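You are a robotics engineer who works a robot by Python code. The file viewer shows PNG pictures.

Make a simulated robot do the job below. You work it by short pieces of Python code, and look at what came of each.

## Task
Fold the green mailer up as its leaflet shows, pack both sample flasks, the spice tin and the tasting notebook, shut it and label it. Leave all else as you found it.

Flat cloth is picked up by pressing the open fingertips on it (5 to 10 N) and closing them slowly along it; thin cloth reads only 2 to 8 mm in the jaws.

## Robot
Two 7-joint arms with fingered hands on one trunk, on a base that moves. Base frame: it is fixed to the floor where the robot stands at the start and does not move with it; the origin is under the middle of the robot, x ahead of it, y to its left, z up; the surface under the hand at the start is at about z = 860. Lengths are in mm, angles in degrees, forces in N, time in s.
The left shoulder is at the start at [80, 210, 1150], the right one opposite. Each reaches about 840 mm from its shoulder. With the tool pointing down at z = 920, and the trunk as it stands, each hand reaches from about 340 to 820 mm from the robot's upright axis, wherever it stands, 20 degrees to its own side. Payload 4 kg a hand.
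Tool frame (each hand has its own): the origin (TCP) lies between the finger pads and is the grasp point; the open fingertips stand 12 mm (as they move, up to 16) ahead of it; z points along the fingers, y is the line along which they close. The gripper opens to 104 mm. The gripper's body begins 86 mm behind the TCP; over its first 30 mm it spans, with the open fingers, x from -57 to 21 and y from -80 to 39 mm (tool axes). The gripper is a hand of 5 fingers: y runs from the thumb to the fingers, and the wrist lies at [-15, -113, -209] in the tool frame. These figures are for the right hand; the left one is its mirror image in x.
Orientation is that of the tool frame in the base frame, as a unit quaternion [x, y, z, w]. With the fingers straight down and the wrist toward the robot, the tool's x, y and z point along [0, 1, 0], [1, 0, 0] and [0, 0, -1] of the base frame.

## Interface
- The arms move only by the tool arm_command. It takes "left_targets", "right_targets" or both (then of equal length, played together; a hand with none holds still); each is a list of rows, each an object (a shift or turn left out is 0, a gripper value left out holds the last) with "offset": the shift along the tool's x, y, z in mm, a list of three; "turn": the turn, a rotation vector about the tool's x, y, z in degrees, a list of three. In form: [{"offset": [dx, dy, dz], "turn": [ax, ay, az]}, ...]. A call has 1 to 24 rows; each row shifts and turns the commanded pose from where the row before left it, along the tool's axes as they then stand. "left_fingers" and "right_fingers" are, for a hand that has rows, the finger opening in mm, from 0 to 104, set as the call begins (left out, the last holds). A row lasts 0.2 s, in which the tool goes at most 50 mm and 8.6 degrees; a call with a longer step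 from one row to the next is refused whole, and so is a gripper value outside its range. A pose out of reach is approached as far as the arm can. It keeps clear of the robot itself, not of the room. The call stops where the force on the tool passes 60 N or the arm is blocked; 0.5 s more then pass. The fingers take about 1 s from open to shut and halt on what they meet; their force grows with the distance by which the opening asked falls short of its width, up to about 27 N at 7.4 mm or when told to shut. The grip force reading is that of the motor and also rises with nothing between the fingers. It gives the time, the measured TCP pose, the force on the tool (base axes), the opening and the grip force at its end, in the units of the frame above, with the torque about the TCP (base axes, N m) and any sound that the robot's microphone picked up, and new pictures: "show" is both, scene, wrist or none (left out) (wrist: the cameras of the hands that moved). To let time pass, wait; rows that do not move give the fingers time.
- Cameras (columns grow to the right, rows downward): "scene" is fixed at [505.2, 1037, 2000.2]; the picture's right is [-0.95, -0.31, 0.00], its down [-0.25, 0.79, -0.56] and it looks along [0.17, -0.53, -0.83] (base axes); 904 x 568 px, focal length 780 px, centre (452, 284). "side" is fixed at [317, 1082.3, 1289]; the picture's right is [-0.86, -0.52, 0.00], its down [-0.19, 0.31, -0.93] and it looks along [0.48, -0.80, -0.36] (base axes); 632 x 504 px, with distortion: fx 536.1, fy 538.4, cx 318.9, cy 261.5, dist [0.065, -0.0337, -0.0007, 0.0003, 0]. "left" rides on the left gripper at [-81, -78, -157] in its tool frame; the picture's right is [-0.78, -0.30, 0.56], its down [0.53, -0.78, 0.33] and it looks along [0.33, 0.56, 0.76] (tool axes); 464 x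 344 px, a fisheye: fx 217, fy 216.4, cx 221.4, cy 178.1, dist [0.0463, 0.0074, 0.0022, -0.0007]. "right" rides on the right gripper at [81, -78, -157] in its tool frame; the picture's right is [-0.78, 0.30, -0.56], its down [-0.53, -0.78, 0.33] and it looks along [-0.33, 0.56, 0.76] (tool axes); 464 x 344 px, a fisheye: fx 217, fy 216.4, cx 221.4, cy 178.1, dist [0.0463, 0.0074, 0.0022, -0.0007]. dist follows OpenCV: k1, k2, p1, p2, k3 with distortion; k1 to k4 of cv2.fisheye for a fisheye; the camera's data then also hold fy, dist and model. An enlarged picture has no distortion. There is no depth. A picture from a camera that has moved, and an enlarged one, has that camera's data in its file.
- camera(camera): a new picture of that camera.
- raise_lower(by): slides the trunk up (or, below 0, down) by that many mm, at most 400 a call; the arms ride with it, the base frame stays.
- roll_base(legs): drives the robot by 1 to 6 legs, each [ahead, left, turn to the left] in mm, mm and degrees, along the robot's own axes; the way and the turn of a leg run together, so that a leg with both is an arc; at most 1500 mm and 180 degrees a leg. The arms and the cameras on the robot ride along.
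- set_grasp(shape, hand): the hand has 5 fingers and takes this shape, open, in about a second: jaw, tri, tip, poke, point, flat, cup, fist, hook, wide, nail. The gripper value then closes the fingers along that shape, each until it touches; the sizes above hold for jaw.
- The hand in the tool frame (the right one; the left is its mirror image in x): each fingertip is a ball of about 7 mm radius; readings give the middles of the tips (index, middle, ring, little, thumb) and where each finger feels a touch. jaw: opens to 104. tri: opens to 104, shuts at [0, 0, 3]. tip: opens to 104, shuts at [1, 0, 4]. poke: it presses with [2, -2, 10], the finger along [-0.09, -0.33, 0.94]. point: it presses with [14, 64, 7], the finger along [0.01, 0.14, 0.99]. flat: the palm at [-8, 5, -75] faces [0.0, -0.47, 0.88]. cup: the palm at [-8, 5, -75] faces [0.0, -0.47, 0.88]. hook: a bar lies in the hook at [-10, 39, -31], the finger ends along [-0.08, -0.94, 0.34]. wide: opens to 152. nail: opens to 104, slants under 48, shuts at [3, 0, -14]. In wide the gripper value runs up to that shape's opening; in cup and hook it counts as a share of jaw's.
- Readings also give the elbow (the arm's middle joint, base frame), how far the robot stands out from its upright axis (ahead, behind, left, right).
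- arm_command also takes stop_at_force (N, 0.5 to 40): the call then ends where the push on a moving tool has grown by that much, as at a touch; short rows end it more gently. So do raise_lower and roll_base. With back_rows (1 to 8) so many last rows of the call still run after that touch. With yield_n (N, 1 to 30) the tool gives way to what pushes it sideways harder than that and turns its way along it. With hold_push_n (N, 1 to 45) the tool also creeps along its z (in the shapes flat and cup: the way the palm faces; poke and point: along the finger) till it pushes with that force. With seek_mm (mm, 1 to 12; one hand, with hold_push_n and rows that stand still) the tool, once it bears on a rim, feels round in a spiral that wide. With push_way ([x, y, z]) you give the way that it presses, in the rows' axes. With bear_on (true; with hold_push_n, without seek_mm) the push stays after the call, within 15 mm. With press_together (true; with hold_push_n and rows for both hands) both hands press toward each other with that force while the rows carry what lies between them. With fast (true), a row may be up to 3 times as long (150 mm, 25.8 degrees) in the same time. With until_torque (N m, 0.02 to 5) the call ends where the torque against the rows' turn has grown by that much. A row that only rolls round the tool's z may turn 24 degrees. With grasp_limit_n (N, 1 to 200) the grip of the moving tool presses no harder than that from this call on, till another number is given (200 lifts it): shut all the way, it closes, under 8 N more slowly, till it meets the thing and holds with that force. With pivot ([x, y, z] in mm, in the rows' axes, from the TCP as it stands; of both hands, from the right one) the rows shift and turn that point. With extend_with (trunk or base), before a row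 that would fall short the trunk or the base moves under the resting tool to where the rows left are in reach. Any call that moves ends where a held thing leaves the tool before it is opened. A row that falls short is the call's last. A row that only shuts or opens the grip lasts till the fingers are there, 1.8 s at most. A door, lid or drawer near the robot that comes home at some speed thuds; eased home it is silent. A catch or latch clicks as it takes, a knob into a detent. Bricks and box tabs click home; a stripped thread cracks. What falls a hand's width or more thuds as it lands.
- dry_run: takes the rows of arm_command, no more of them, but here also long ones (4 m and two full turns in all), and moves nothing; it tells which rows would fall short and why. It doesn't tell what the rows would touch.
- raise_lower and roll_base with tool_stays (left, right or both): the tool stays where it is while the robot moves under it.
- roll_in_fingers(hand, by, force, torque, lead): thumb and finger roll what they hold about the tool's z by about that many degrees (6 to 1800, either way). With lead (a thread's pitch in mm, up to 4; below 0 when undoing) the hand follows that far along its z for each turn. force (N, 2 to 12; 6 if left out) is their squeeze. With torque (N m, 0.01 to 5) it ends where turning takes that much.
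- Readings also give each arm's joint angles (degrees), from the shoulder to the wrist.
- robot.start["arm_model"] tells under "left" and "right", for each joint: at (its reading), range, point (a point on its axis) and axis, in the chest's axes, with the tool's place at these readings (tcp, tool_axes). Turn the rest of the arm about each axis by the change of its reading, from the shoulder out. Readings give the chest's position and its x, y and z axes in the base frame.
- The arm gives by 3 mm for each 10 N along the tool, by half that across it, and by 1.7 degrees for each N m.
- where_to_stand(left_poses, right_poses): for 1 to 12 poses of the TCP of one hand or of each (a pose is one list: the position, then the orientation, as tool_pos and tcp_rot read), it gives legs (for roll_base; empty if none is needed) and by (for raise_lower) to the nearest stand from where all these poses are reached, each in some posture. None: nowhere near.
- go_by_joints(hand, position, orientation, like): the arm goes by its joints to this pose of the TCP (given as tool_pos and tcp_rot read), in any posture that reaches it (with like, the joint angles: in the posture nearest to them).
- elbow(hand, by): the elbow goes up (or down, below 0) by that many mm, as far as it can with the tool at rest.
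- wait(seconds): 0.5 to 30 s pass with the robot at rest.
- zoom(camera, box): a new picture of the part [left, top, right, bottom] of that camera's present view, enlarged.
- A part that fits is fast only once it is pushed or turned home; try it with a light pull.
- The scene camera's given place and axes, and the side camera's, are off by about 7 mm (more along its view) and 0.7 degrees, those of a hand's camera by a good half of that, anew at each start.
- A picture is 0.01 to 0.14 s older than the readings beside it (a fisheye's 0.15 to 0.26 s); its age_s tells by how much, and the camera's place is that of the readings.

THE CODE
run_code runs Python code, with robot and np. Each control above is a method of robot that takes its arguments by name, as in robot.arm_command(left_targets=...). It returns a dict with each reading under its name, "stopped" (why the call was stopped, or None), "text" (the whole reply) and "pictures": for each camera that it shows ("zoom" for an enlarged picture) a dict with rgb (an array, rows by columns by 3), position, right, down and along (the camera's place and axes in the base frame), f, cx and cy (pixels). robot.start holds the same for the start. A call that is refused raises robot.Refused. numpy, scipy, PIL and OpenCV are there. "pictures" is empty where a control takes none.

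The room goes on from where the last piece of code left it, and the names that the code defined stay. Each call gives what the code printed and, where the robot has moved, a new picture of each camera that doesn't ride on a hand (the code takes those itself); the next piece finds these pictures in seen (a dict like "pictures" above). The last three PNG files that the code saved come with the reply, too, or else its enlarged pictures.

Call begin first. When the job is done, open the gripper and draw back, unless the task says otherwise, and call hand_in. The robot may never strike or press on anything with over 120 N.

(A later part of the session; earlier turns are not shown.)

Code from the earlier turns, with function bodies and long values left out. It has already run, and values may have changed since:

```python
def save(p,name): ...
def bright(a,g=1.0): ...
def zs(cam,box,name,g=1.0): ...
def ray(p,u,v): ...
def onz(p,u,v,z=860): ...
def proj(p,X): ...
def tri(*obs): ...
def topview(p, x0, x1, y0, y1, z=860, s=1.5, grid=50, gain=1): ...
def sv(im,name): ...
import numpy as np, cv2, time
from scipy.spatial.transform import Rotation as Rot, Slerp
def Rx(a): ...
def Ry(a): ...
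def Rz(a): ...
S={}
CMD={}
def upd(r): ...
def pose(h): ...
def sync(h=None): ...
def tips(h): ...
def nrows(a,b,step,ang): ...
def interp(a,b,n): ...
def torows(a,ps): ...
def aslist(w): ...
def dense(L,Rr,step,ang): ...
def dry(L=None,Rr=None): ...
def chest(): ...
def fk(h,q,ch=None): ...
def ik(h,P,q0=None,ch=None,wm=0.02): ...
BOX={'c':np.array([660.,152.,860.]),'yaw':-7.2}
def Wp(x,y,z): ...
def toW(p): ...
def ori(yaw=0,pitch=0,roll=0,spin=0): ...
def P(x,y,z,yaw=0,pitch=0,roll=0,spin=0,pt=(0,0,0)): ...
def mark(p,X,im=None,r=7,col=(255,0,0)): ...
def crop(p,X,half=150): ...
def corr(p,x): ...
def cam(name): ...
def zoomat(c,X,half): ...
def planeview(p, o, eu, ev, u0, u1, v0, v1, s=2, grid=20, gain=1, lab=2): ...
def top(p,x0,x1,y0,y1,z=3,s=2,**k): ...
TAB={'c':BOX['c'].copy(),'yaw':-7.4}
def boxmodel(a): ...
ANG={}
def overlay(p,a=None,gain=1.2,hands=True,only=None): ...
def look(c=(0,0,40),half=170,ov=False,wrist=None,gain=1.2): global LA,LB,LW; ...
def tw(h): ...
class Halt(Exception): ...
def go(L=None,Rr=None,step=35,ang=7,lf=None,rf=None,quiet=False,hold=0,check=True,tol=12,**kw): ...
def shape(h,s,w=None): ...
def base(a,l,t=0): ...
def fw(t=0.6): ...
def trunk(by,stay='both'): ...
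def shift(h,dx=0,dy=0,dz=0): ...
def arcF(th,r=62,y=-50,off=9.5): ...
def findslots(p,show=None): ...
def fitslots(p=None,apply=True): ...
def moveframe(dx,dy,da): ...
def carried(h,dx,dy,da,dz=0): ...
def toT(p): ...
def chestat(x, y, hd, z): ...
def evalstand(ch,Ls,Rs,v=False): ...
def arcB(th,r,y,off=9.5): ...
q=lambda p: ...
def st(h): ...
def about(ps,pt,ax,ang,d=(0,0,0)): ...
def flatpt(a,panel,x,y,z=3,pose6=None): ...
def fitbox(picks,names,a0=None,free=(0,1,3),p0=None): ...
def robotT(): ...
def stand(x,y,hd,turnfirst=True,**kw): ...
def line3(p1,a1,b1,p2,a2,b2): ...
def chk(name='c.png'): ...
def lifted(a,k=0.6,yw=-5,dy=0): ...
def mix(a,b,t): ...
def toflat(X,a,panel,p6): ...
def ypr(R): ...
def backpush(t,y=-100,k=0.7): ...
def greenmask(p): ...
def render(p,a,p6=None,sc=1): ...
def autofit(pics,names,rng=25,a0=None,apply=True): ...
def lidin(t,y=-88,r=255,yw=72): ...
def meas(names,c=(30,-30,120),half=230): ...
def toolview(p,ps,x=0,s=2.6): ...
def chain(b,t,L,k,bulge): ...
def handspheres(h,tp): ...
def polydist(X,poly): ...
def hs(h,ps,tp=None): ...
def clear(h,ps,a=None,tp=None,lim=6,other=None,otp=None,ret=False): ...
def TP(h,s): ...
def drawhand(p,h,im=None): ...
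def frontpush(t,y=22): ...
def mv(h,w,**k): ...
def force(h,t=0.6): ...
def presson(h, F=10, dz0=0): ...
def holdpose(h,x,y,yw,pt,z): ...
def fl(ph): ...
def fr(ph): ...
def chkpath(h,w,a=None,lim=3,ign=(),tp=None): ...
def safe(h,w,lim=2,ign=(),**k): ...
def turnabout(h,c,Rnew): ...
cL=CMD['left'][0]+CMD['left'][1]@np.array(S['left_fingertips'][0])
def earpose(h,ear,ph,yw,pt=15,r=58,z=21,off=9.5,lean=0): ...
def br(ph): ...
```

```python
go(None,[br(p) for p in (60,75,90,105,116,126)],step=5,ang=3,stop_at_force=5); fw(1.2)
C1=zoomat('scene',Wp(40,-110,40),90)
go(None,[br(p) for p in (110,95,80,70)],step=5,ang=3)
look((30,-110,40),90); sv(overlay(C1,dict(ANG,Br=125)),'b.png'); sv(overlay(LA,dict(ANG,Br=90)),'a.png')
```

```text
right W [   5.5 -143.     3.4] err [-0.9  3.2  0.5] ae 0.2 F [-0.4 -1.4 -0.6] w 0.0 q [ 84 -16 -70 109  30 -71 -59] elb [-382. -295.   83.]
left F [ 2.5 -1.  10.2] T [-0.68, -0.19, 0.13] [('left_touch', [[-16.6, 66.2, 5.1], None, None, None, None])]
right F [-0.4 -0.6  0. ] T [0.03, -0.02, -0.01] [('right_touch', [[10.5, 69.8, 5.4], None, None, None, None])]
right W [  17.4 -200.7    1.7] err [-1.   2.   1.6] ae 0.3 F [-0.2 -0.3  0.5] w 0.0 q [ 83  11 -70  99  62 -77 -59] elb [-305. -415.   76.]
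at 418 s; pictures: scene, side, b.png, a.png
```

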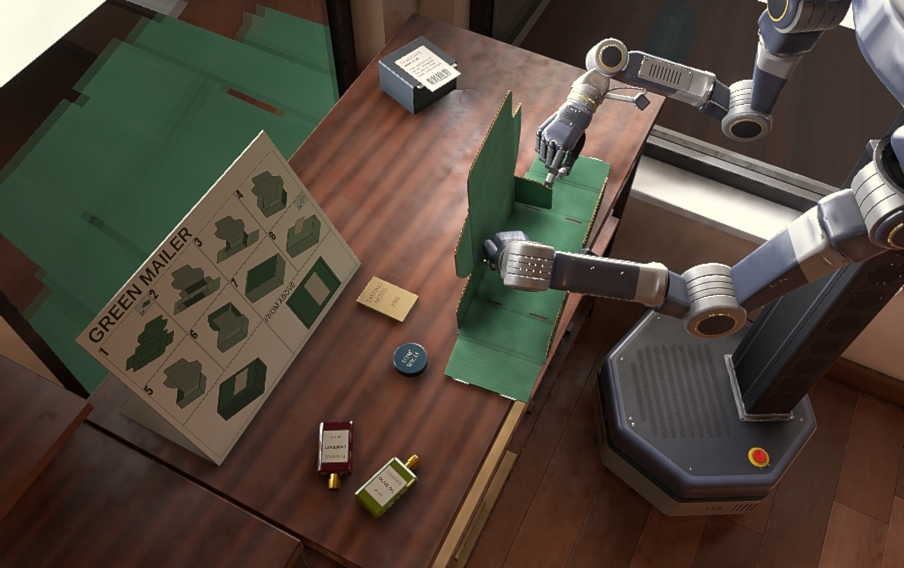

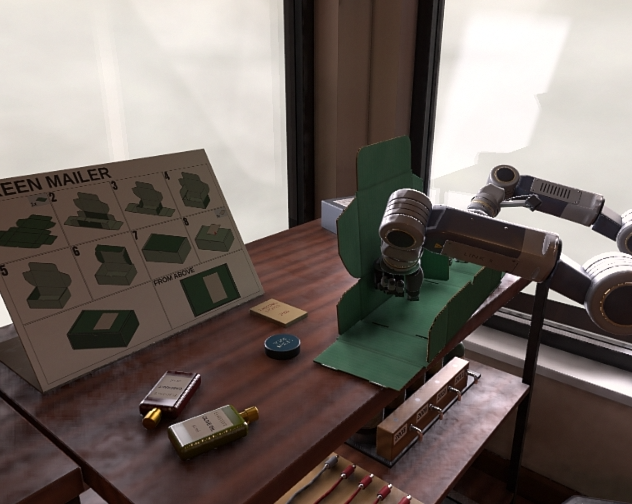

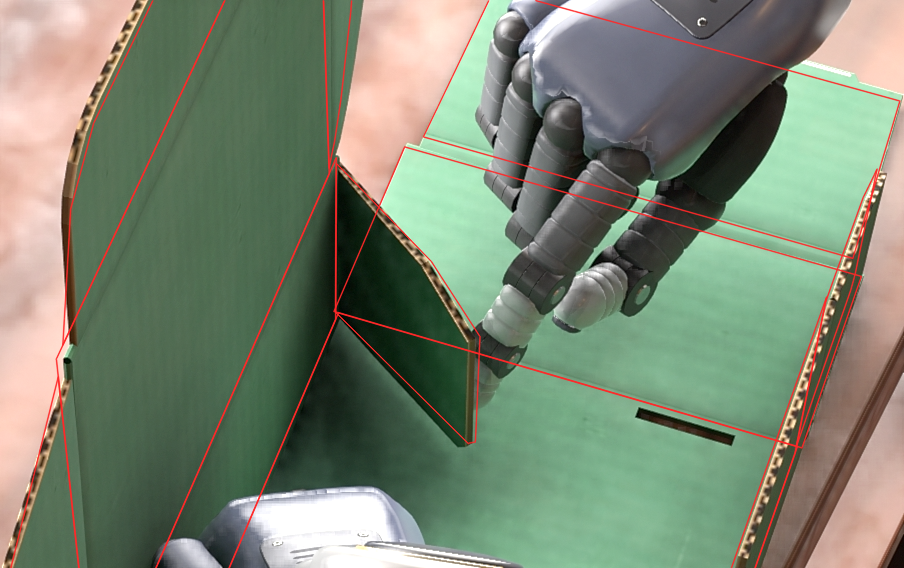

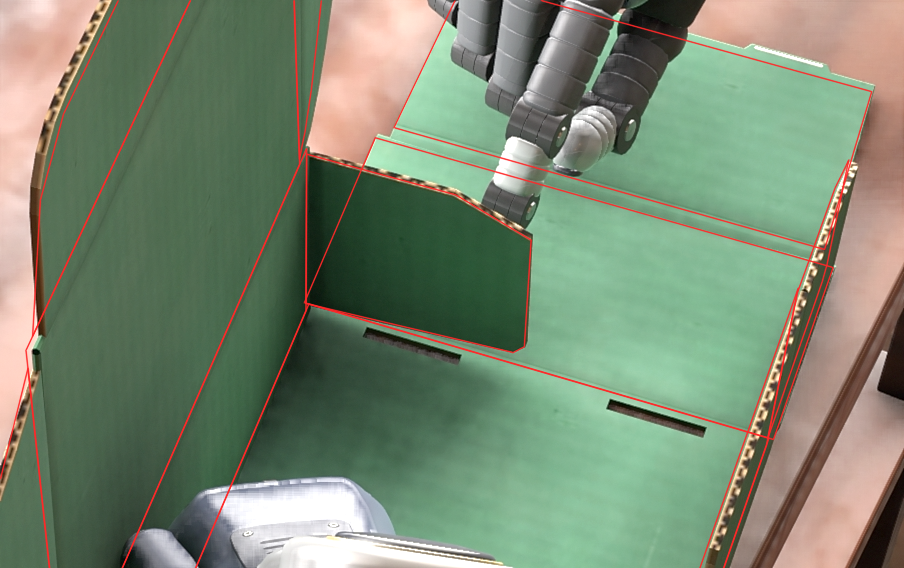

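```python
ANG['Br']=90
def fin(t,y=-100,h='right',yw=98): return P(*arcF(t,60,y,-9.5),yw,12,pt=TP(h,'point')[0])
for t in (100,92,85): print(t,clear('right',fin(t),dict(ANG,F=min(t,92)),other=pose('left'),lim=10))
w=[holdpose('right',0,-150,80,12,70),holdpose('right',-45,-135,95,12,95),holdpose('right',-50,-100,98,12,90),fin(102)]
print(chkpath('right',w)); print(dry(None,w+[fin(85)])[:200])
```

```text
100 idx2-F:8 idx3-F:8
92 idx2-F:0 idx3-F:0 th3-Fr:4 th2-Fr:6 idx3-Fr:9 idx2-Fr:9
85 idx3-F:1 idx2-F:2 th3-Fr:6 th2-Fr:8 idx3-Fr:9
[]
every row is in reach
right fingertips at the last pose, as now bent (base frame): [[523.0, 118.0, 924.0], [554.0, 42.0, 965.0], [569.0, 39.0, 971.0], [581.0, 40.0, 975.0], [523.0, 82.0, 944.0]]
at 418 s; pictures: scene, side
```

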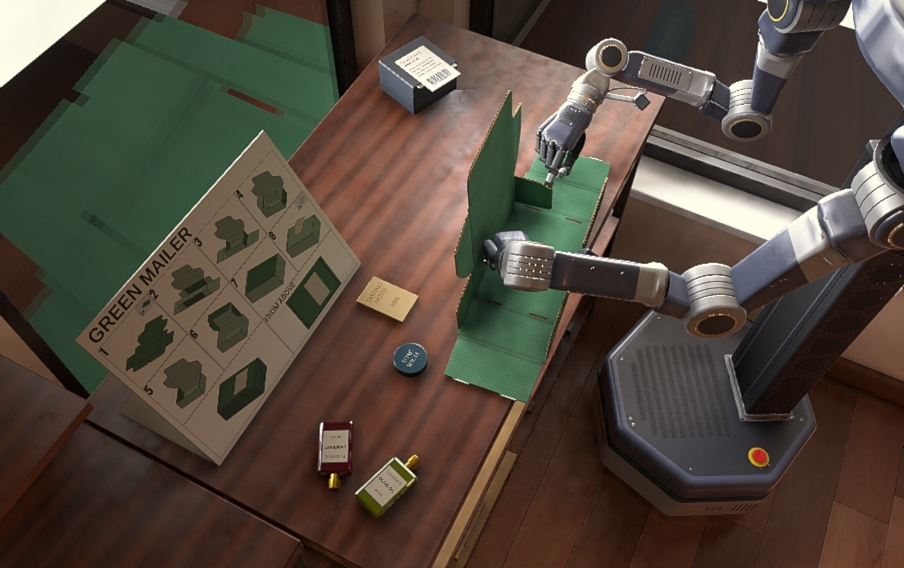

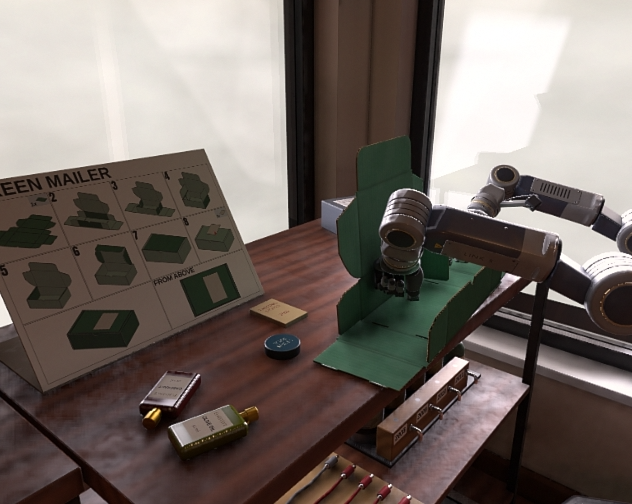

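```python
safe('right',w,step=20)
go(None,[fin(92),fin(85)],step=3); go(None,fin(102),step=6,quiet=True)
look((-60,-90,40),100); sv(overlay(LA,dict(ANG,F=86)),'a.png'); sv(overlay(LB,dict(ANG,F=86)),'b.png')
def fr(ph): return earpose('right','Fr',ph,float(np.interp(ph,[0,60,125],[74,80,88])),12,lean=float(np.interp(ph,[0,60,125],[10,5,5])))
for ph in(0,30,60,90,110,125): print('fr',ph,clear('right',fr(ph),dict(ANG,F=86,Fr=ph),other=pose('left'),lim=10))
w=[holdpose('right',-50,-105,95,12,95),holdpose('right',-70,-200,85,12,95),holdpose('right',-108,-185,76,12,70),fr(-14)]
print(chkpath('right',w,dict(ANG,F=86))); print(dry(None,w+[fr(p) for p in (30,60,90,125)])[:300])
```

```text
right W [ -34.8 -156.9   47.9] err [-1.7  1.   1.7] ae 0.2 F [ 0.3  0.1 -1.2] w 0.0 q [ 62  28 -68 104  69 -84 -54] elb [-223. -450.  104.]
right W [ -51.2 -155.    52.1] err [-0.6  2.9  2. ] ae 0.2 F [-0.1  0.3  1.3] w 0.0 q [ 65  26 -71 107  67 -85 -52] elb [-231. -452.   99.]
fr 0 idx3-Fr:0 idx2-Fr:1 idx1-Fr:3
fr 30 idx2-Fr:0 idx3-Fr:0 idx1-Fr:6
fr 60 idx2-Fr:0 idx3-Fr:0 idx1-Fr:8
fr 90 idx3-Fr:1 idx2-Fr:2
fr 110 idx3-Fr:1 idx2-Fr:2
fr 125 idx3-Fr:2 idx2-Fr:3
[]
every row is in reach
right fingertips at the last pose, as now bent (base frame): [[572.0, 127.0, 882.0], [591.0, 43.0, 917.0], [606.0, 37.0, 921.0], [618.0, 36.0, 925.0], [567.0, 90.0, 900.0]]
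at 424 s; pictures: scene, side, a.png, b.png
```

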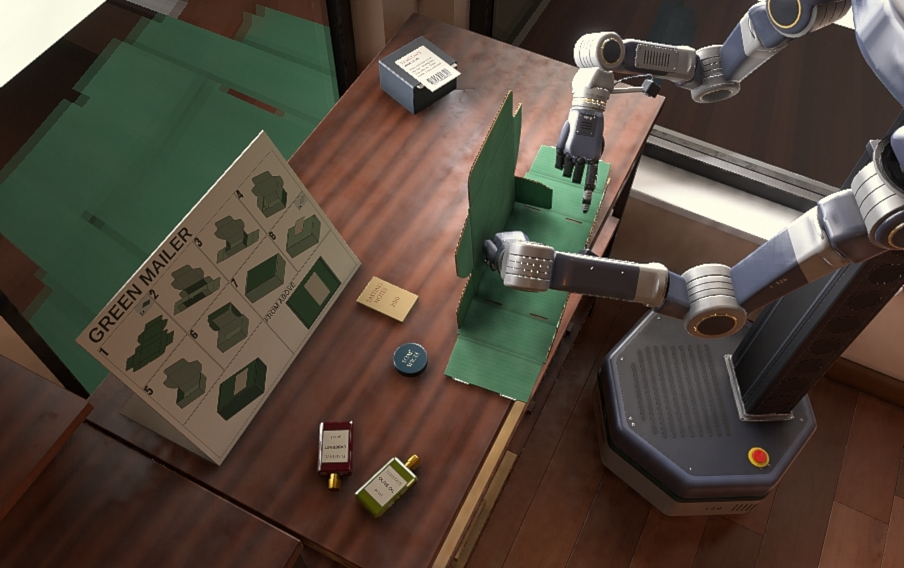

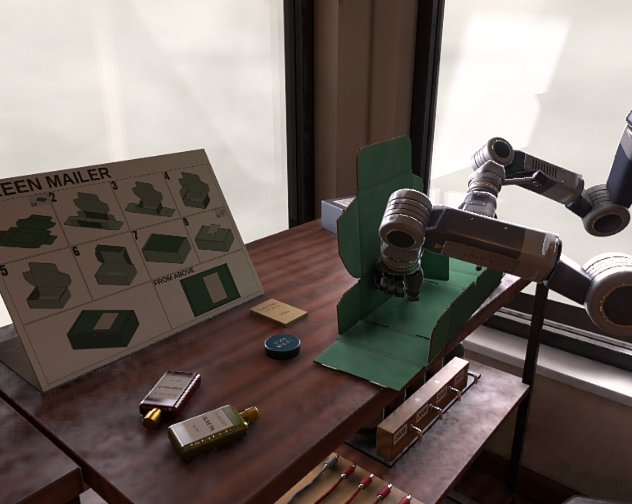

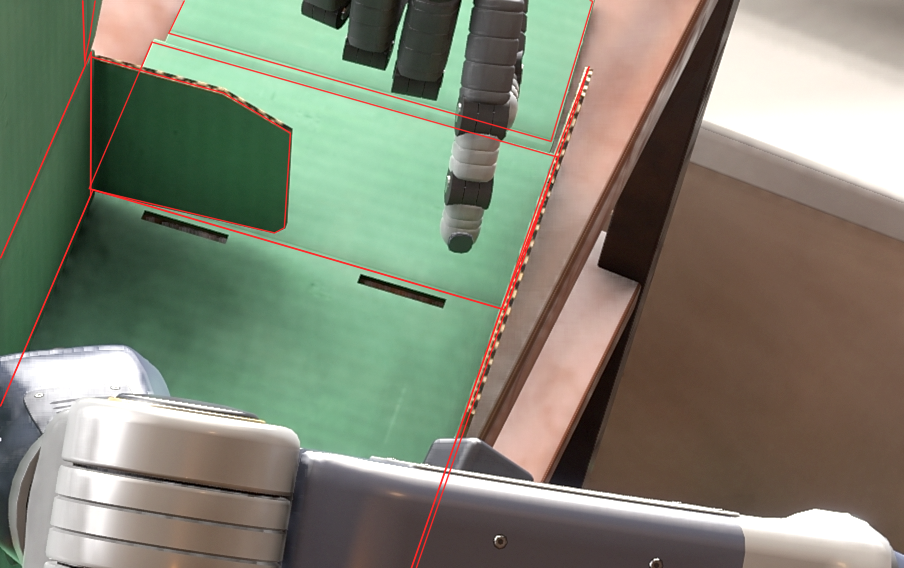

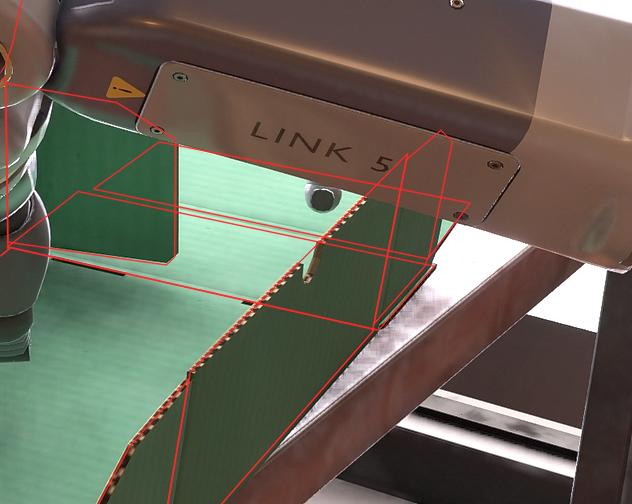

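```python
ANG['F']=86
safe('right',w,step=20)
r=go(None,[fr(p) for p in (0,15,30,45,60)],step=5,ang=3,stop_at_force=4); fw()
if not r['stopped']:
    r=go(None,[fr(p) for p in (75,90,105,116,128)],step=5,ang=3,stop_at_force=4); fw(1.2)
C1=zoomat('scene',Wp(-30,-110,40),90)
if not r['stopped']: go(None,[fr(p) for p in (110,95,80,70)],step=5,ang=3)
look((-30,-110,40),90); sv(overlay(C1,dict(ANG,Fr=125)),'b.png'); sv(overlay(LA,dict(ANG,Fr=90)),'a.png')
```

```text
right W [-103.4 -232.7   11.9] err [-1.8 -1.6  0.8] ae 0.2 F [-0.4 -0.8  0.9] w 0.0 q [ 71 -35 -32 129  33 -94 -97] elb [-460. -241.  134.]
right W [ -28.7 -212.4    5. ] err [-1.   0.4  0.5] ae 0.2 F [ 0.3 -1.3 -0.5] w 0.0 q [ 76  -4 -52 108  50 -92 -74] elb [-351. -345.   73.]
left F [ 2.4 -1.9 10.4] T [-0.67, -0.21, 0.12] [('left_touch', [[-16.0, 65.0, 5.1], None, None, [55.1, 23.3, -80.4], None])]
right F [-0.8 -0.7  0. ] T [-0.04, -0.01, 0.02] [('right_touch', [[9.8, 69.6, 4.9], None, None, None, None])]
right W [ -14.9 -146.8    6. ] err [-0.4 -0.2  1.7] ae 0.2 F [ 0.6 -0.1  0.2] w 96.3 q [ 60  16 -60  97  61 -80 -59] elb [-269. -415.   80.]
left F [ 1.7 -1.  10.4] T [-0.69, -0.19, 0.07] [('left_touch', [[-16.8, 66.6, 4.7], None, None, None, None])]
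right F [ 0.3 -1.9  0. ] T [0.0, 0.0, -0.03] [('right_touch', [[18.3, 68.5, 5.3], None, None, None, None])]
right W [ -21.3 -204.6    6.8] err [-0.5 -0.3  2.7] ae 0.5 F [-0.8 -0.3 -0.9] w 96.0 q [ 75   1 -55 106  52 -90 -71] elb [-334. -366.   72.]
at 442 s; pictures: scene, side, b.png, a.png
```

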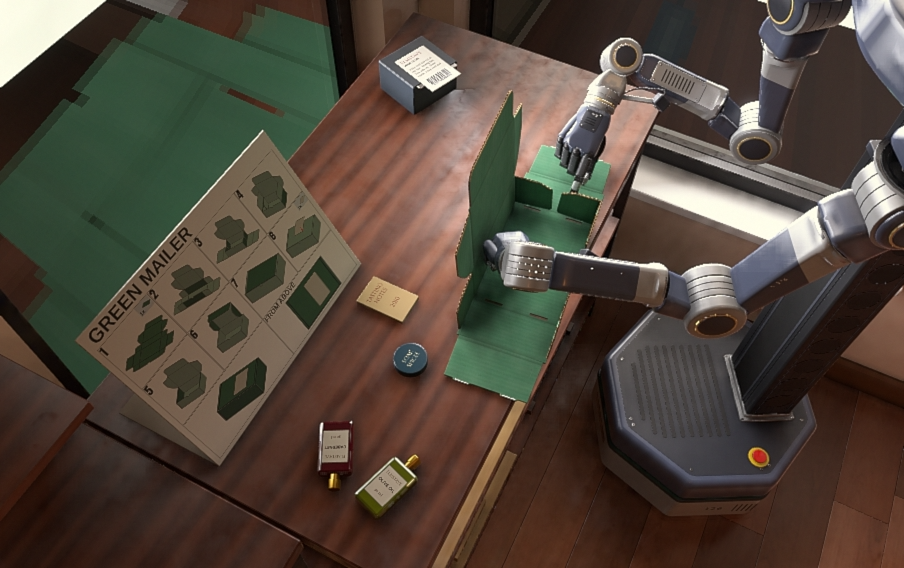

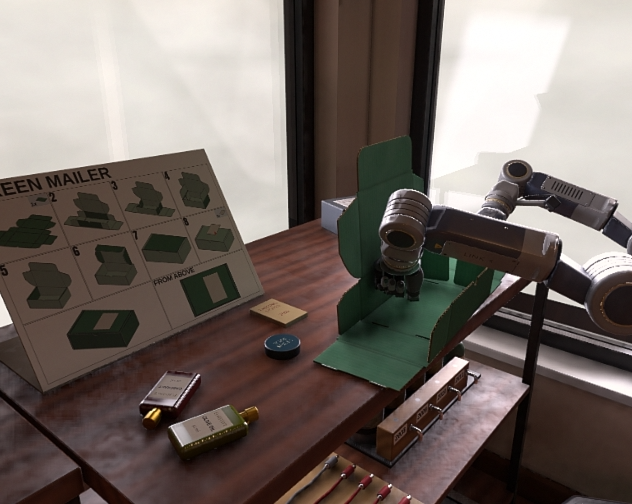

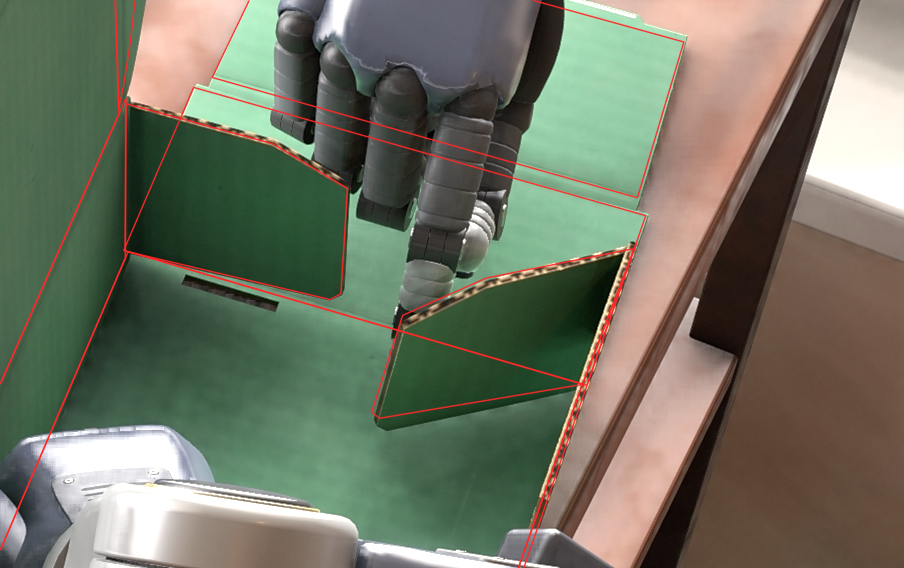

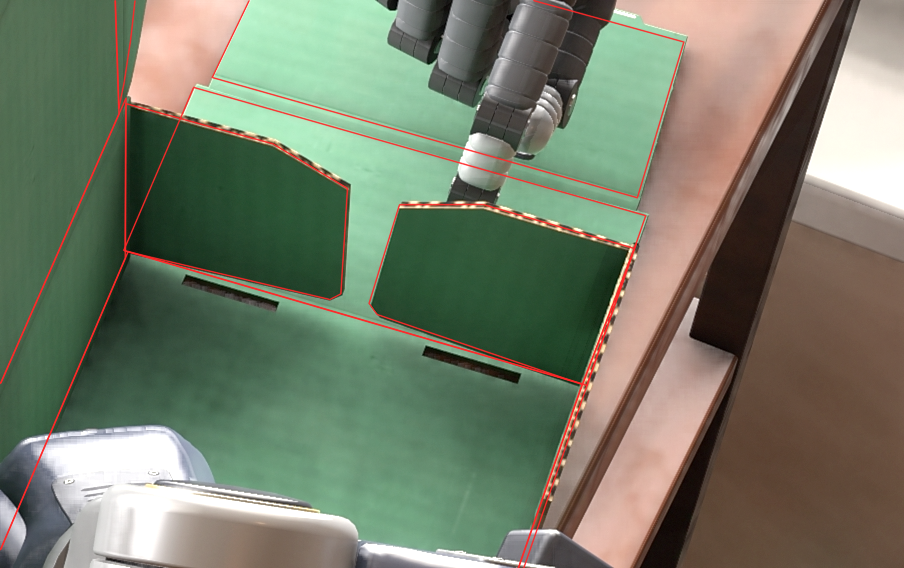

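```python
ANG['Fr']=90
safe('right',[holdpose('right',-20,-165,80,12,60),holdpose('right',-40,-200,70,12,170)],step=20)
go(turnabout('left',cL,ori(-45,0)),ang=4,quiet=True)
go(shift('left',-8,0,30),step=10,quiet=True)
safe('left',[holdpose('left',15,0,-45,0,120),holdpose('left',-30,30,-30,5,210)])
def Tp(x,y,z): return TAB['c']+Rz(TAB['yaw'])@np.array([x,y,z],float)
I1=zoomat('scene',Tp(110,280,10),90); I2=zoomat('side',Tp(110,280,10),80)
I3=zoomat('scene',Tp(50,530,10),100); I4=zoomat('side',Tp(50,530,10),85)
sv(I1['rgb'],'a.png'); sv(np.hstack([bright(I2['rgb'],1.3),bright(I4['rgb'],1.3)]),'b.png'); sv(I3['rgb'],'c.png')
```

```text
right W [ -51.  -260.1  157.2] err [-2.9  1.1 -0.8] ae 0.4 F [0.4 0.1 0.7] w 96.0 q [  73   22  -48  131   65 -104  -29] elb [-257. -443.   85.]
left W [-76.4  69.8 205.8] err [ 0.  -2.5  0.4] ae 0.3 F [-0.3 -0.1 -0.1] w 0.1 q [  12   42   -8  110   44 -115  -24] elb [-368.  130.  134.]
at 448 s; pictures: scene, side, a.png, b.png, c.png
```

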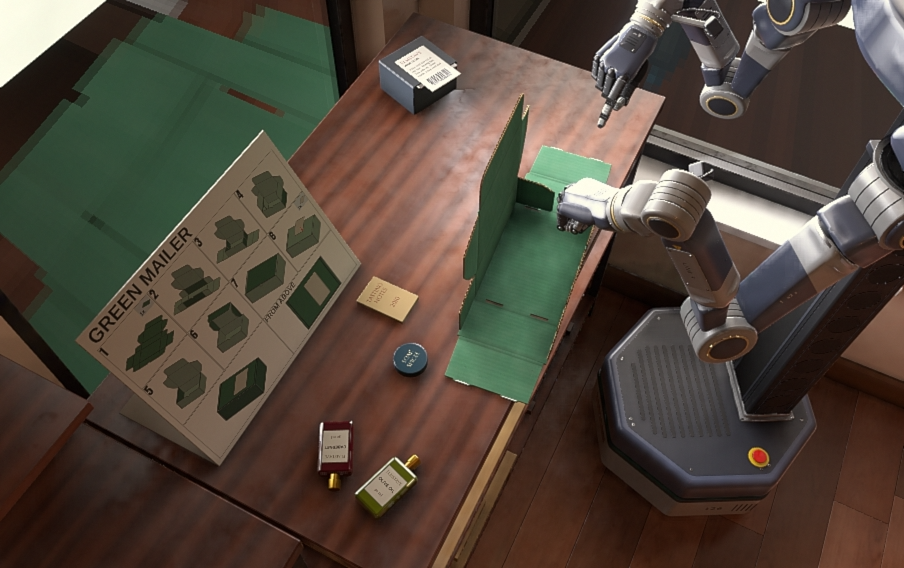

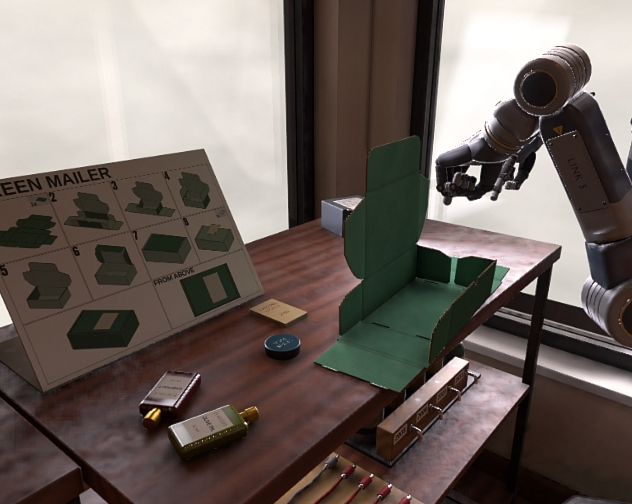

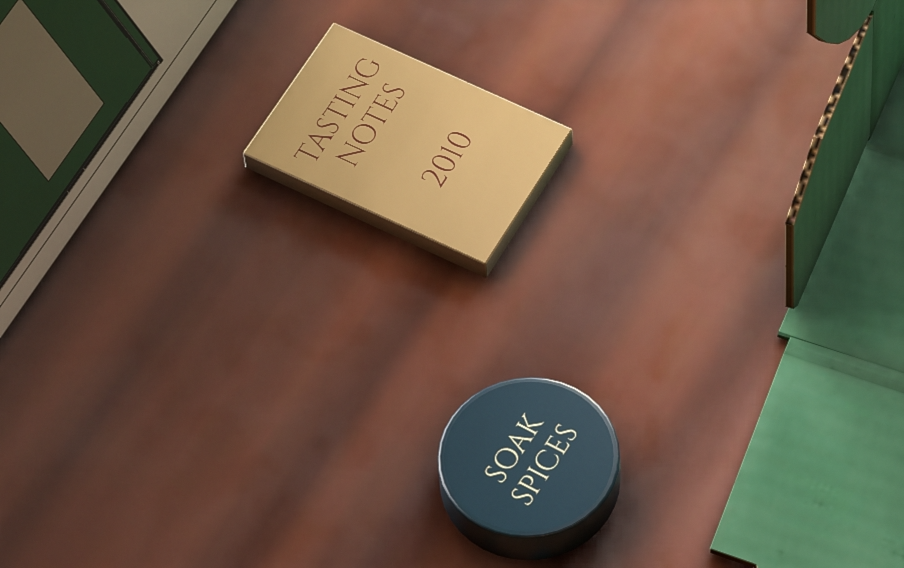

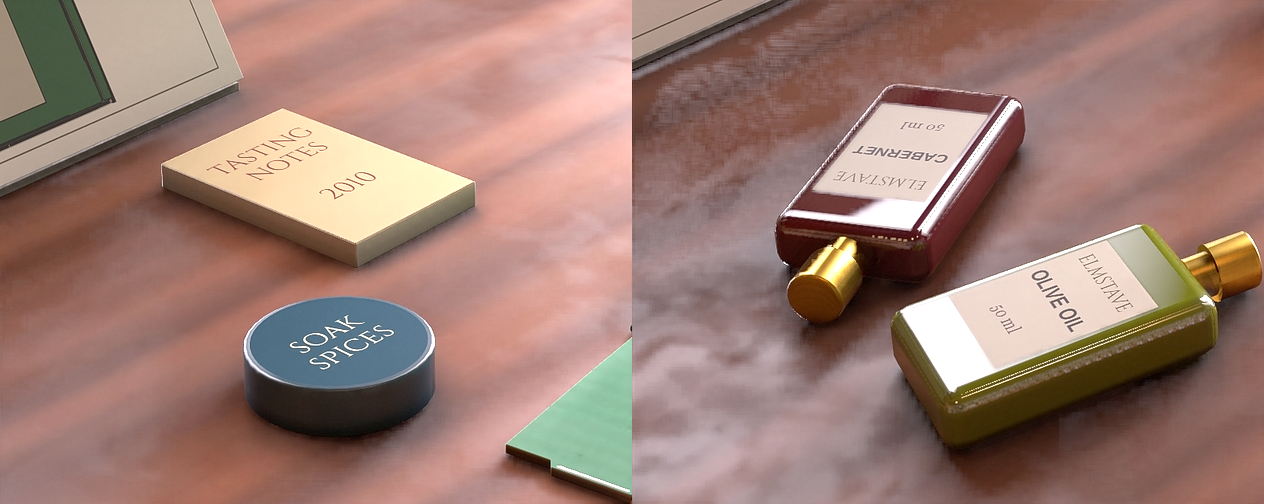

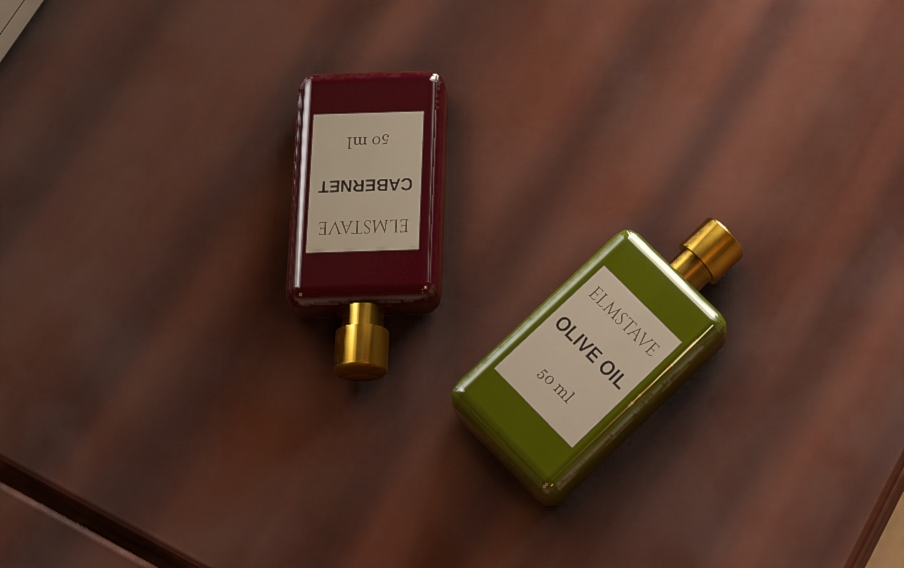

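```python
def t3(p,a,q,b):
    X,e=tri((p,*a),(q,*b)); return toT(X),e
NB=[t3(I1,a,I2,b) for a,b in[((334,23),(281,109)),((572,129),(475,181)),((487,264),(357,244)),((244,152),(162,163))]]
print('notebook',NB)
print('tin',t3(I1,(529,457),I2,(340,343)), toT(onz(I1,439,457,878)),toT(onz(I1,620,457,878)))
CB=[t3(I3,a,I4,(b[0]-632,b[1])) for a,b in[((313,114),(876,101)),((424,111),(990,112)),((419,249),(925,201)),((306,252),(812,190))]]
OL=[t3(I3,a,I4,(b[0]-632,b[1])) for a,b in[((604,266),(1105,241)),((682,342),(1159,306)),((572,447),(997,369)),((495,368),(948,296))]]
print('cab',CB);print('oil',OL)
for nm,pts in(('cab',[(300,75),(445,72),(443,305),(287,305),(362,372)]),('oil',[(627,228),(729,325),(550,500),(450,392),(727,236)])):
    print(nm,[toT(onz(I3,*p,859.5+17)) for p in pts])
```

```text
notebook [(array([191.2, 207.7,  10.2]), [0.1, 0.1]), (array([101.5, 211.2,  10.4]), [0.2, 0.2]), (array([103.2, 268.4,  10.1]), [0.2, 0.2]), (array([193.2, 264.8,  10.6]), [0.2, 0.2])]
tin (array([ 58.1, 327.6,  16.3]), [0.4, 0.4]) [ 82.7 340.7  18.5] [ 32.6 317.   18.5]
cab [(array([120.1, 501.2,  23.6]), [0.6, 0.6]), (array([ 85.6, 482.6,  22.9]), [0.6, 0.6]), (array([ 62.9, 527.1,  22.2]), [0.3, 0.3]), (array([ 97.4, 544.2,  21.2]), [0.1, 0.1])]
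oil [(array([  3.8, 505.5,  21.1]), [0.1, 0.1]), (array([-32.3, 517.7,  21.4]), [0.4, 0.4]), (array([-15.5, 564.5,  20.5]), [0.5, 0.5]), (array([ 20. , 552.5,  21.6]), [0.1, 0.1])]
cab [array([133.5, 487.8,  17. ]), array([ 88.1, 465.1,  17. ]), array([ 47.5, 539.6,  17. ]), array([ 95.1, 562.1,  17. ]), array([ 60.7, 571.5,  17. ])]
oil [array([  3.9, 488.9,  17. ]), array([-42.9, 504.7,  17. ]), array([-16.3, 582.6,  17. ]), array([ 30.8, 564.9,  17. ]), array([-28.3, 476.9,  17. ])]
at 448 s; pictures: none, as the robot has not moved
```

```python
OBST={'note':((147.3,238,5.2),(45,28.6,5.2),-2.2),'tin':((58,328,8.5),(26,26,8.5),0),'cab':((86,524,11),(53,25,11),117.5),'oil':((-10,524,11),(53,25,11),-109.3),
      'disp':((330,-250,35),(62,62,38),-28),'leaf':((380,405,150),(140,215,150),0)}
_clear0=clear
def clear(h,ps,a=None,tp=None,lim=6,other=None,otp=None,ret=False):
    res=_clear0(h,ps,a,tp,lim,other,otp,True)
    X,r,nm=hs(h,ps,tp); XT=toT(X@Rz(BOX['yaw']).T+BOX['c'])
    for n,(c,hf,yw) in OBST.items():
        q=np.abs((XT-c)@Rz(yw))-hf; d=np.linalg.norm(np.maximum(q,0),axis=1)+np.minimum(q.max(1),0)-r
        for part in set(nm[d<lim]): res.append((round(float(d[nm==part].min()),1),str(part),n))
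    res.sort()
    return res if ret else ' '.join('%s-%s:%.0f'%(p,n,d) for d,p,n in res[:7])
# hands ride along: check they stay high and behind the lid
print(toT(pose('left')[0]),toT(pose('right')[0]),robotT())
r=upd(robot.roll_base(legs=[[-70,45,0]])); sync()
stand(-560,170,-6)
```

```text
[-131.5  111.4  205.8] [ -80.3 -215.1  156.9] [-485.9 -212.3   27.3]
None [-557.4  162.8   -6. ]
left W [-18.7 187.9 205.9] err [0. 0. 0.] ae 0.0 F [ 0.  -0.3  0.2] w 0.1 q [  11   41   -8  110   44 -115  -25] elb [-272.  381.  134.]
right W [-179.2 -101.   157.1] err [0. 0. 0.] ae 0.0 F [0.9 0.3 0.1] w 96.0 q [  73   22  -48  131   65 -104  -29] elb [-494. -156.   91.]
at 454 s; pictures: scene, side
```

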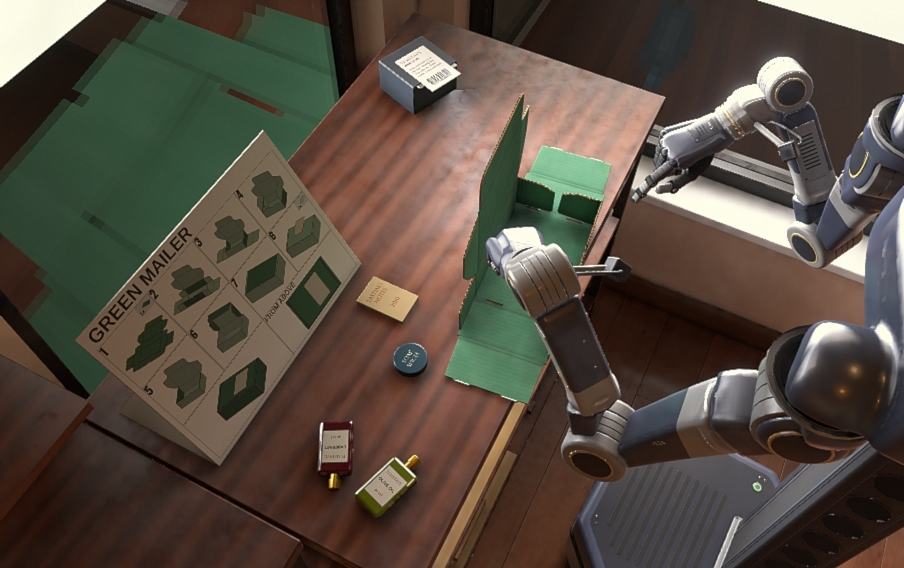

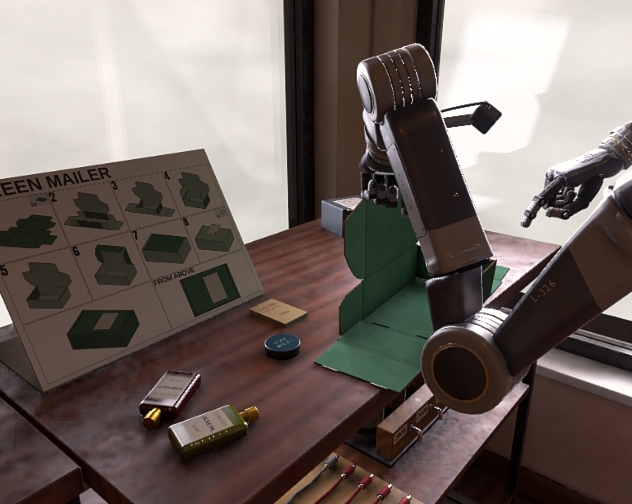

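```python
fitslots()
look((20,0,100),220); autofit([LA,LB],['B','Lid','T'],rng=10)
for yw in(45,55,60,63): print(yw,clear('right',holdpose('right',40,8,yw,0,8),dict(ANG,B=86),lim=12))
HR=holdpose('right',40,8,62,0,8)
def bl(ph): return earpose('left','Bl',ph,-float(np.interp(ph,[0,30,70,125],[90,85,72,60])),8,z=22,lean=float(np.interp(ph,[0,60,125],[10,10,6])))
def fl(ph): return earpose('left','Fl',ph,-float(np.interp(ph,[0,60,125],[60,72,85])),12,lean=float(np.interp(ph,[0,60,125],[6,5,5])))
for ph in(-14,0,30,60,90,125): print('bl',ph,clear('left',bl(ph),dict(ANG,B=86,Bl=max(ph,0)),other=HR,lim=10))
for ph in(-14,0,30,60,90,125): print('fl',ph,clear('left',fl(ph),dict(ANG,B=86,Bl=90,Fl=max(ph,0)),other=HR,lim=10))
wl=[holdpose('left',0,230,-70,5,180),holdpose('left',100,235,-85,8,110),holdpose('left',112,190,-90,8,55),bl(-14)]
wr=[holdpose('right',-60,-40,45,5,170),holdpose('right',25,8,45,0,130),holdpose('right',40,8,45,0,22)]
print(chkpath('left',wl),chkpath('right',wr))
print(dry(wl+[bl(p) for p in (30,60,90,125)])[:300]); print(dry(None,wr+[HR])[:300])
```

```text
slots [[  39.   112.7]
 [  38.7 -111. ]
 [ -42.7 -110.5]]
shift [-1.7  1.2 -0.2] res [ 0.1  0.6 -0.2 -0.2  0.1 -0.4]
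box in table frame [-51.7  48.9   0. ] 4.3
{'B': 90.5, 'Lid': -4.0, 'T': 10.0}
45 idx3-base:-1 idx3-table:2
55 idx3-base:-1 idx3-table:2 lit1-Lid:7 lit1-B:8 palm-Lid:8 lit2-B:11
60 idx3-base:-1 lit1-Lid:2 idx3-table:2 palm-Lid:2 lit1-B:3 lit2-B:6 ring1-Lid:11
63 lit1-Lid:-2 idx3-base:-1 palm-Lid:-1 lit1-B:-0 idx3-table:2 lit2-B:2 ring1-Lid:9
bl -14 
bl 0 idx3-Bl:-1 idx2-Bl:1 idx1-Bl:4
bl 30 idx3-Bl:-1 idx2-Bl:0 idx1-Bl:6
bl 60 idx3-Bl:-0 idx2-Bl:1 idx1-Bl:9
bl 90 idx3-Bl:1 idx2-Bl:1
bl 125 idx3-Bl:2 idx2-Bl:2
fl -14 
fl 0 idx2-Fl:-0 idx3-Fl:-0 idx1-Fl:3
fl 30 idx2-Fl:-0 idx3-Fl:-0 idx1-Fl:6
fl 60 idx2-Fl:0 idx3-Fl:0 idx1-Fl:9
fl 90 idx3-Fl:1 idx2-Fl:2
fl 125 idx3-Fl:1 idx2-Fl:3
[] []
every row is in reach
left fingertips at the last pose, as now bent (base frame): [[628.0, 305.0, 882.0], [612.0, 388.0, 922.0], [624.0, 398.0, 925.0], [634.0, 405.0, 930.0], [608.0, 336.0, 901.0]]
every row is in reach
right fingertips at the last pose, as now bent (base frame): [[641.0, 224.0, 869.0], [625.0, 153.0, 926.0], [636.0, 142.0, 932.0], [647.0, 137.0, 936.0], [622.0, 199.0, 896.0]]
at 454 s; pictures: scene, side, a.png, b.png
```

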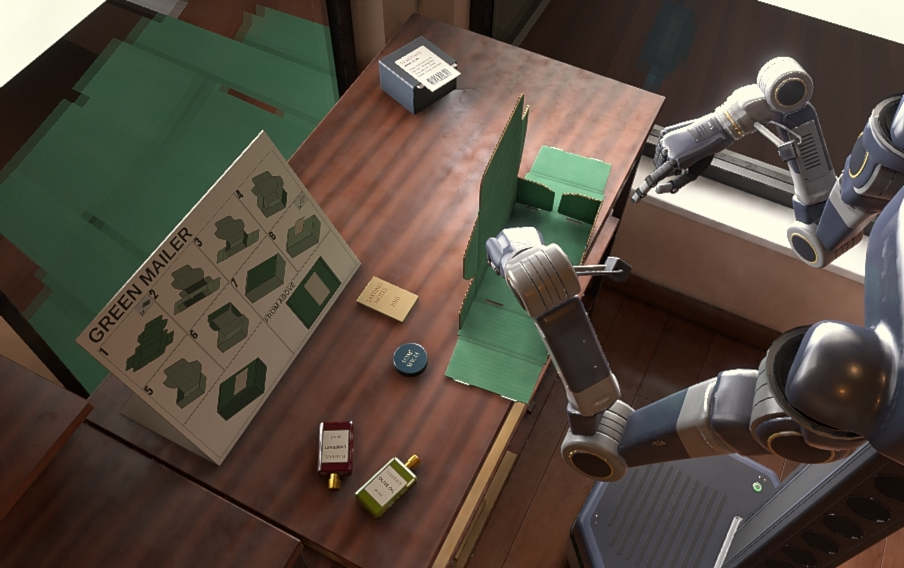

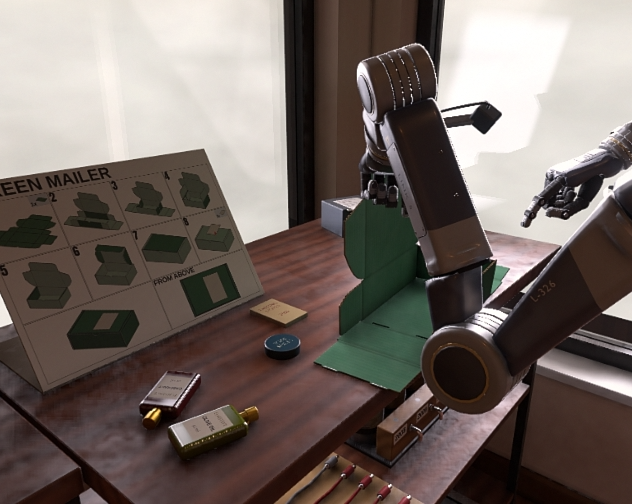

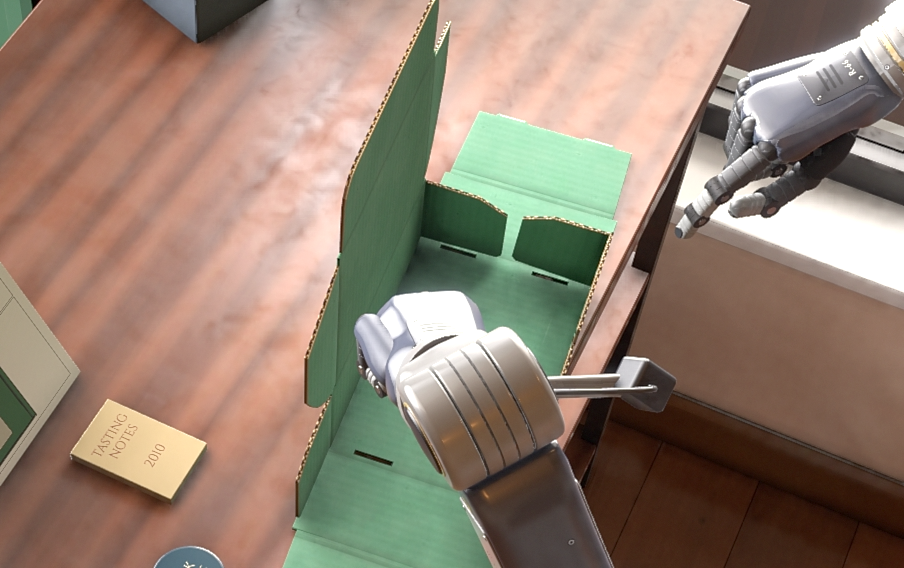

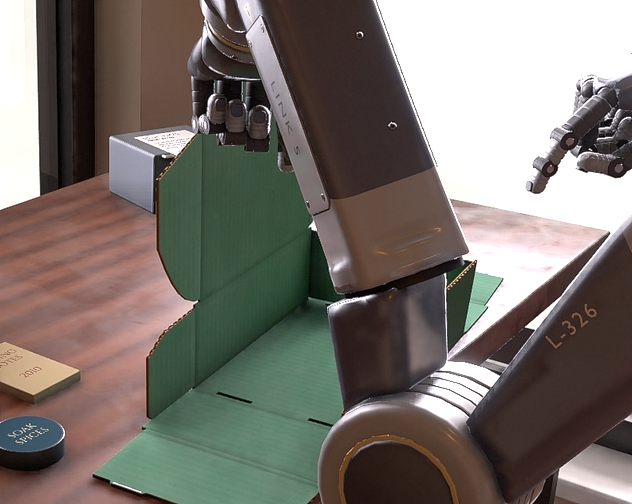

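```python
moveframe(0.8,-0.6,0.1); ANG.update(B=89,Lid=-2,T=5)
safe('left',wl,step=25); safe('right',wr,step=25)
presson('right',10,13)
cR=CMD['right'][0]+CMD['right'][1]@np.array(S['right_fingertips'][0])
go(None,turnabout('right',cR,ori(62,0)),ang=3); fw()
look((20,0,100),220); autofit([LA,LB],['B'],rng=10); print(tw('right')[0])
r=go([bl(p) for p in (0,15,30,45,60)],step=5,ang=3,stop_at_force=4); fw()
if not r['stopped']:
    r=go([bl(p) for p in (75,90,105,116,127)],step=5,ang=3,stop_at_force=4); fw(1.2)
C1=zoomat('scene',Wp(30,110,40),90)
if not r['stopped']: go([bl(p) for p in (110,95,80,70)],step=5,ang=3)
look((30,110,40),100); sv(overlay(C1,dict(ANG,Bl=125)),'b.png'); sv(overlay(LA,dict(ANG,Bl=90)),'a.png')
sv(cv2.resize(overlay(zoomat('right',Wp(30,110,40),90),dict(ANG,Bl=90)),None,fx=1.5,fy=1.5),'c.png')
```

```text
box in table frame [-50.9  48.3   0. ] 4.4
left W [111.6 233.6  13.4] err [ 0.2  2.9 -1.3] ae 0.3 F [ 0.4 -0.6  0.4] w 0.1 q [ 22  57 -28  35  66 -93 -80] elb [-221.  437.  192.]
right W [  5.7 -43.5  23.6] err [0.6 0.9 0.8] ae 0.2 F [-0.9 -0.2 -1.1] w 96.0 q [ 36  40 -58  85  53 -74 -31] elb [-371. -190.  137.]
right press 8.6 tip [41.2 11.5  9.2] [[16.7, 66.8, 4.9], None, None, None, None]
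right W [ 24.1 -50.    6.5] err [1.5 2.3 4.7] ae 1.2 F [-1.4 -2.4  7.1] w 0.0 q [ 31  46 -55  70  67 -75 -55] elb [-342. -193.  154.]
left F [-0.4  0.6 -0.2] T [0.02, 0.03, -0.01] []
right F [-0.7 -1.1  6.6] T [0.38, -0.17, 0.01] [('right_touch', [[15.4, 65.2, 4.6], None, None, None, None])]
{'B': 85.5}
[42.  12.2  7.9]
left W [ 27.6 216.1   4.2] err [ 0.3  3.3 -1. ] ae 0.3 F [0.4 0.7 0.4] w 96.1 q [ 35  27 -27  77  63 -88 -65] elb [-353.  428.   93.]
left F [-0.5  1.1 -0.1] T [-0.07, -0.02, 0.03] [('left_touch', [[-19.9, 68.2, 5.2], None, None, None, None])]
right F [-1.3 -2.4  7. ] T [0.47, -0.13, 0.05] [('right_touch', [[15.1, 65.6, 5.4], None, None, [-54.6, 22.8, -79.8], None])]
left W [  5.7 148.    6.4] err [-0.5  1.6 -1.7] ae 0.4 F [-1.   0.4 -0.2] w 0.0 q [ 28  12 -31  97  42 -69 -46] elb [-416.  390.   73.]
left F [-1.3  0.4  1.3] T [-0.06, -0.01, -0.06] [('left_touch', [[-11.3, 68.6, 5.1], None, None, None, None])]
right F [-0.4 -1.1  7.1] T [0.41, -0.14, 0.02] [('right_touch', [[14.7, 65.8, 5.5], None, None, None, None])]
left W [ 19.3 206.2   4.7] err [ 0.9  2.2 -0.5] ae 0.5 F [-0.6 -0.1  0.3] w 96.0 q [ 34  22 -26  83  60 -85 -63] elb [-370.  419.   86.]
at 483 s; pictures: scene, side, b.png, a.png, c.png
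```

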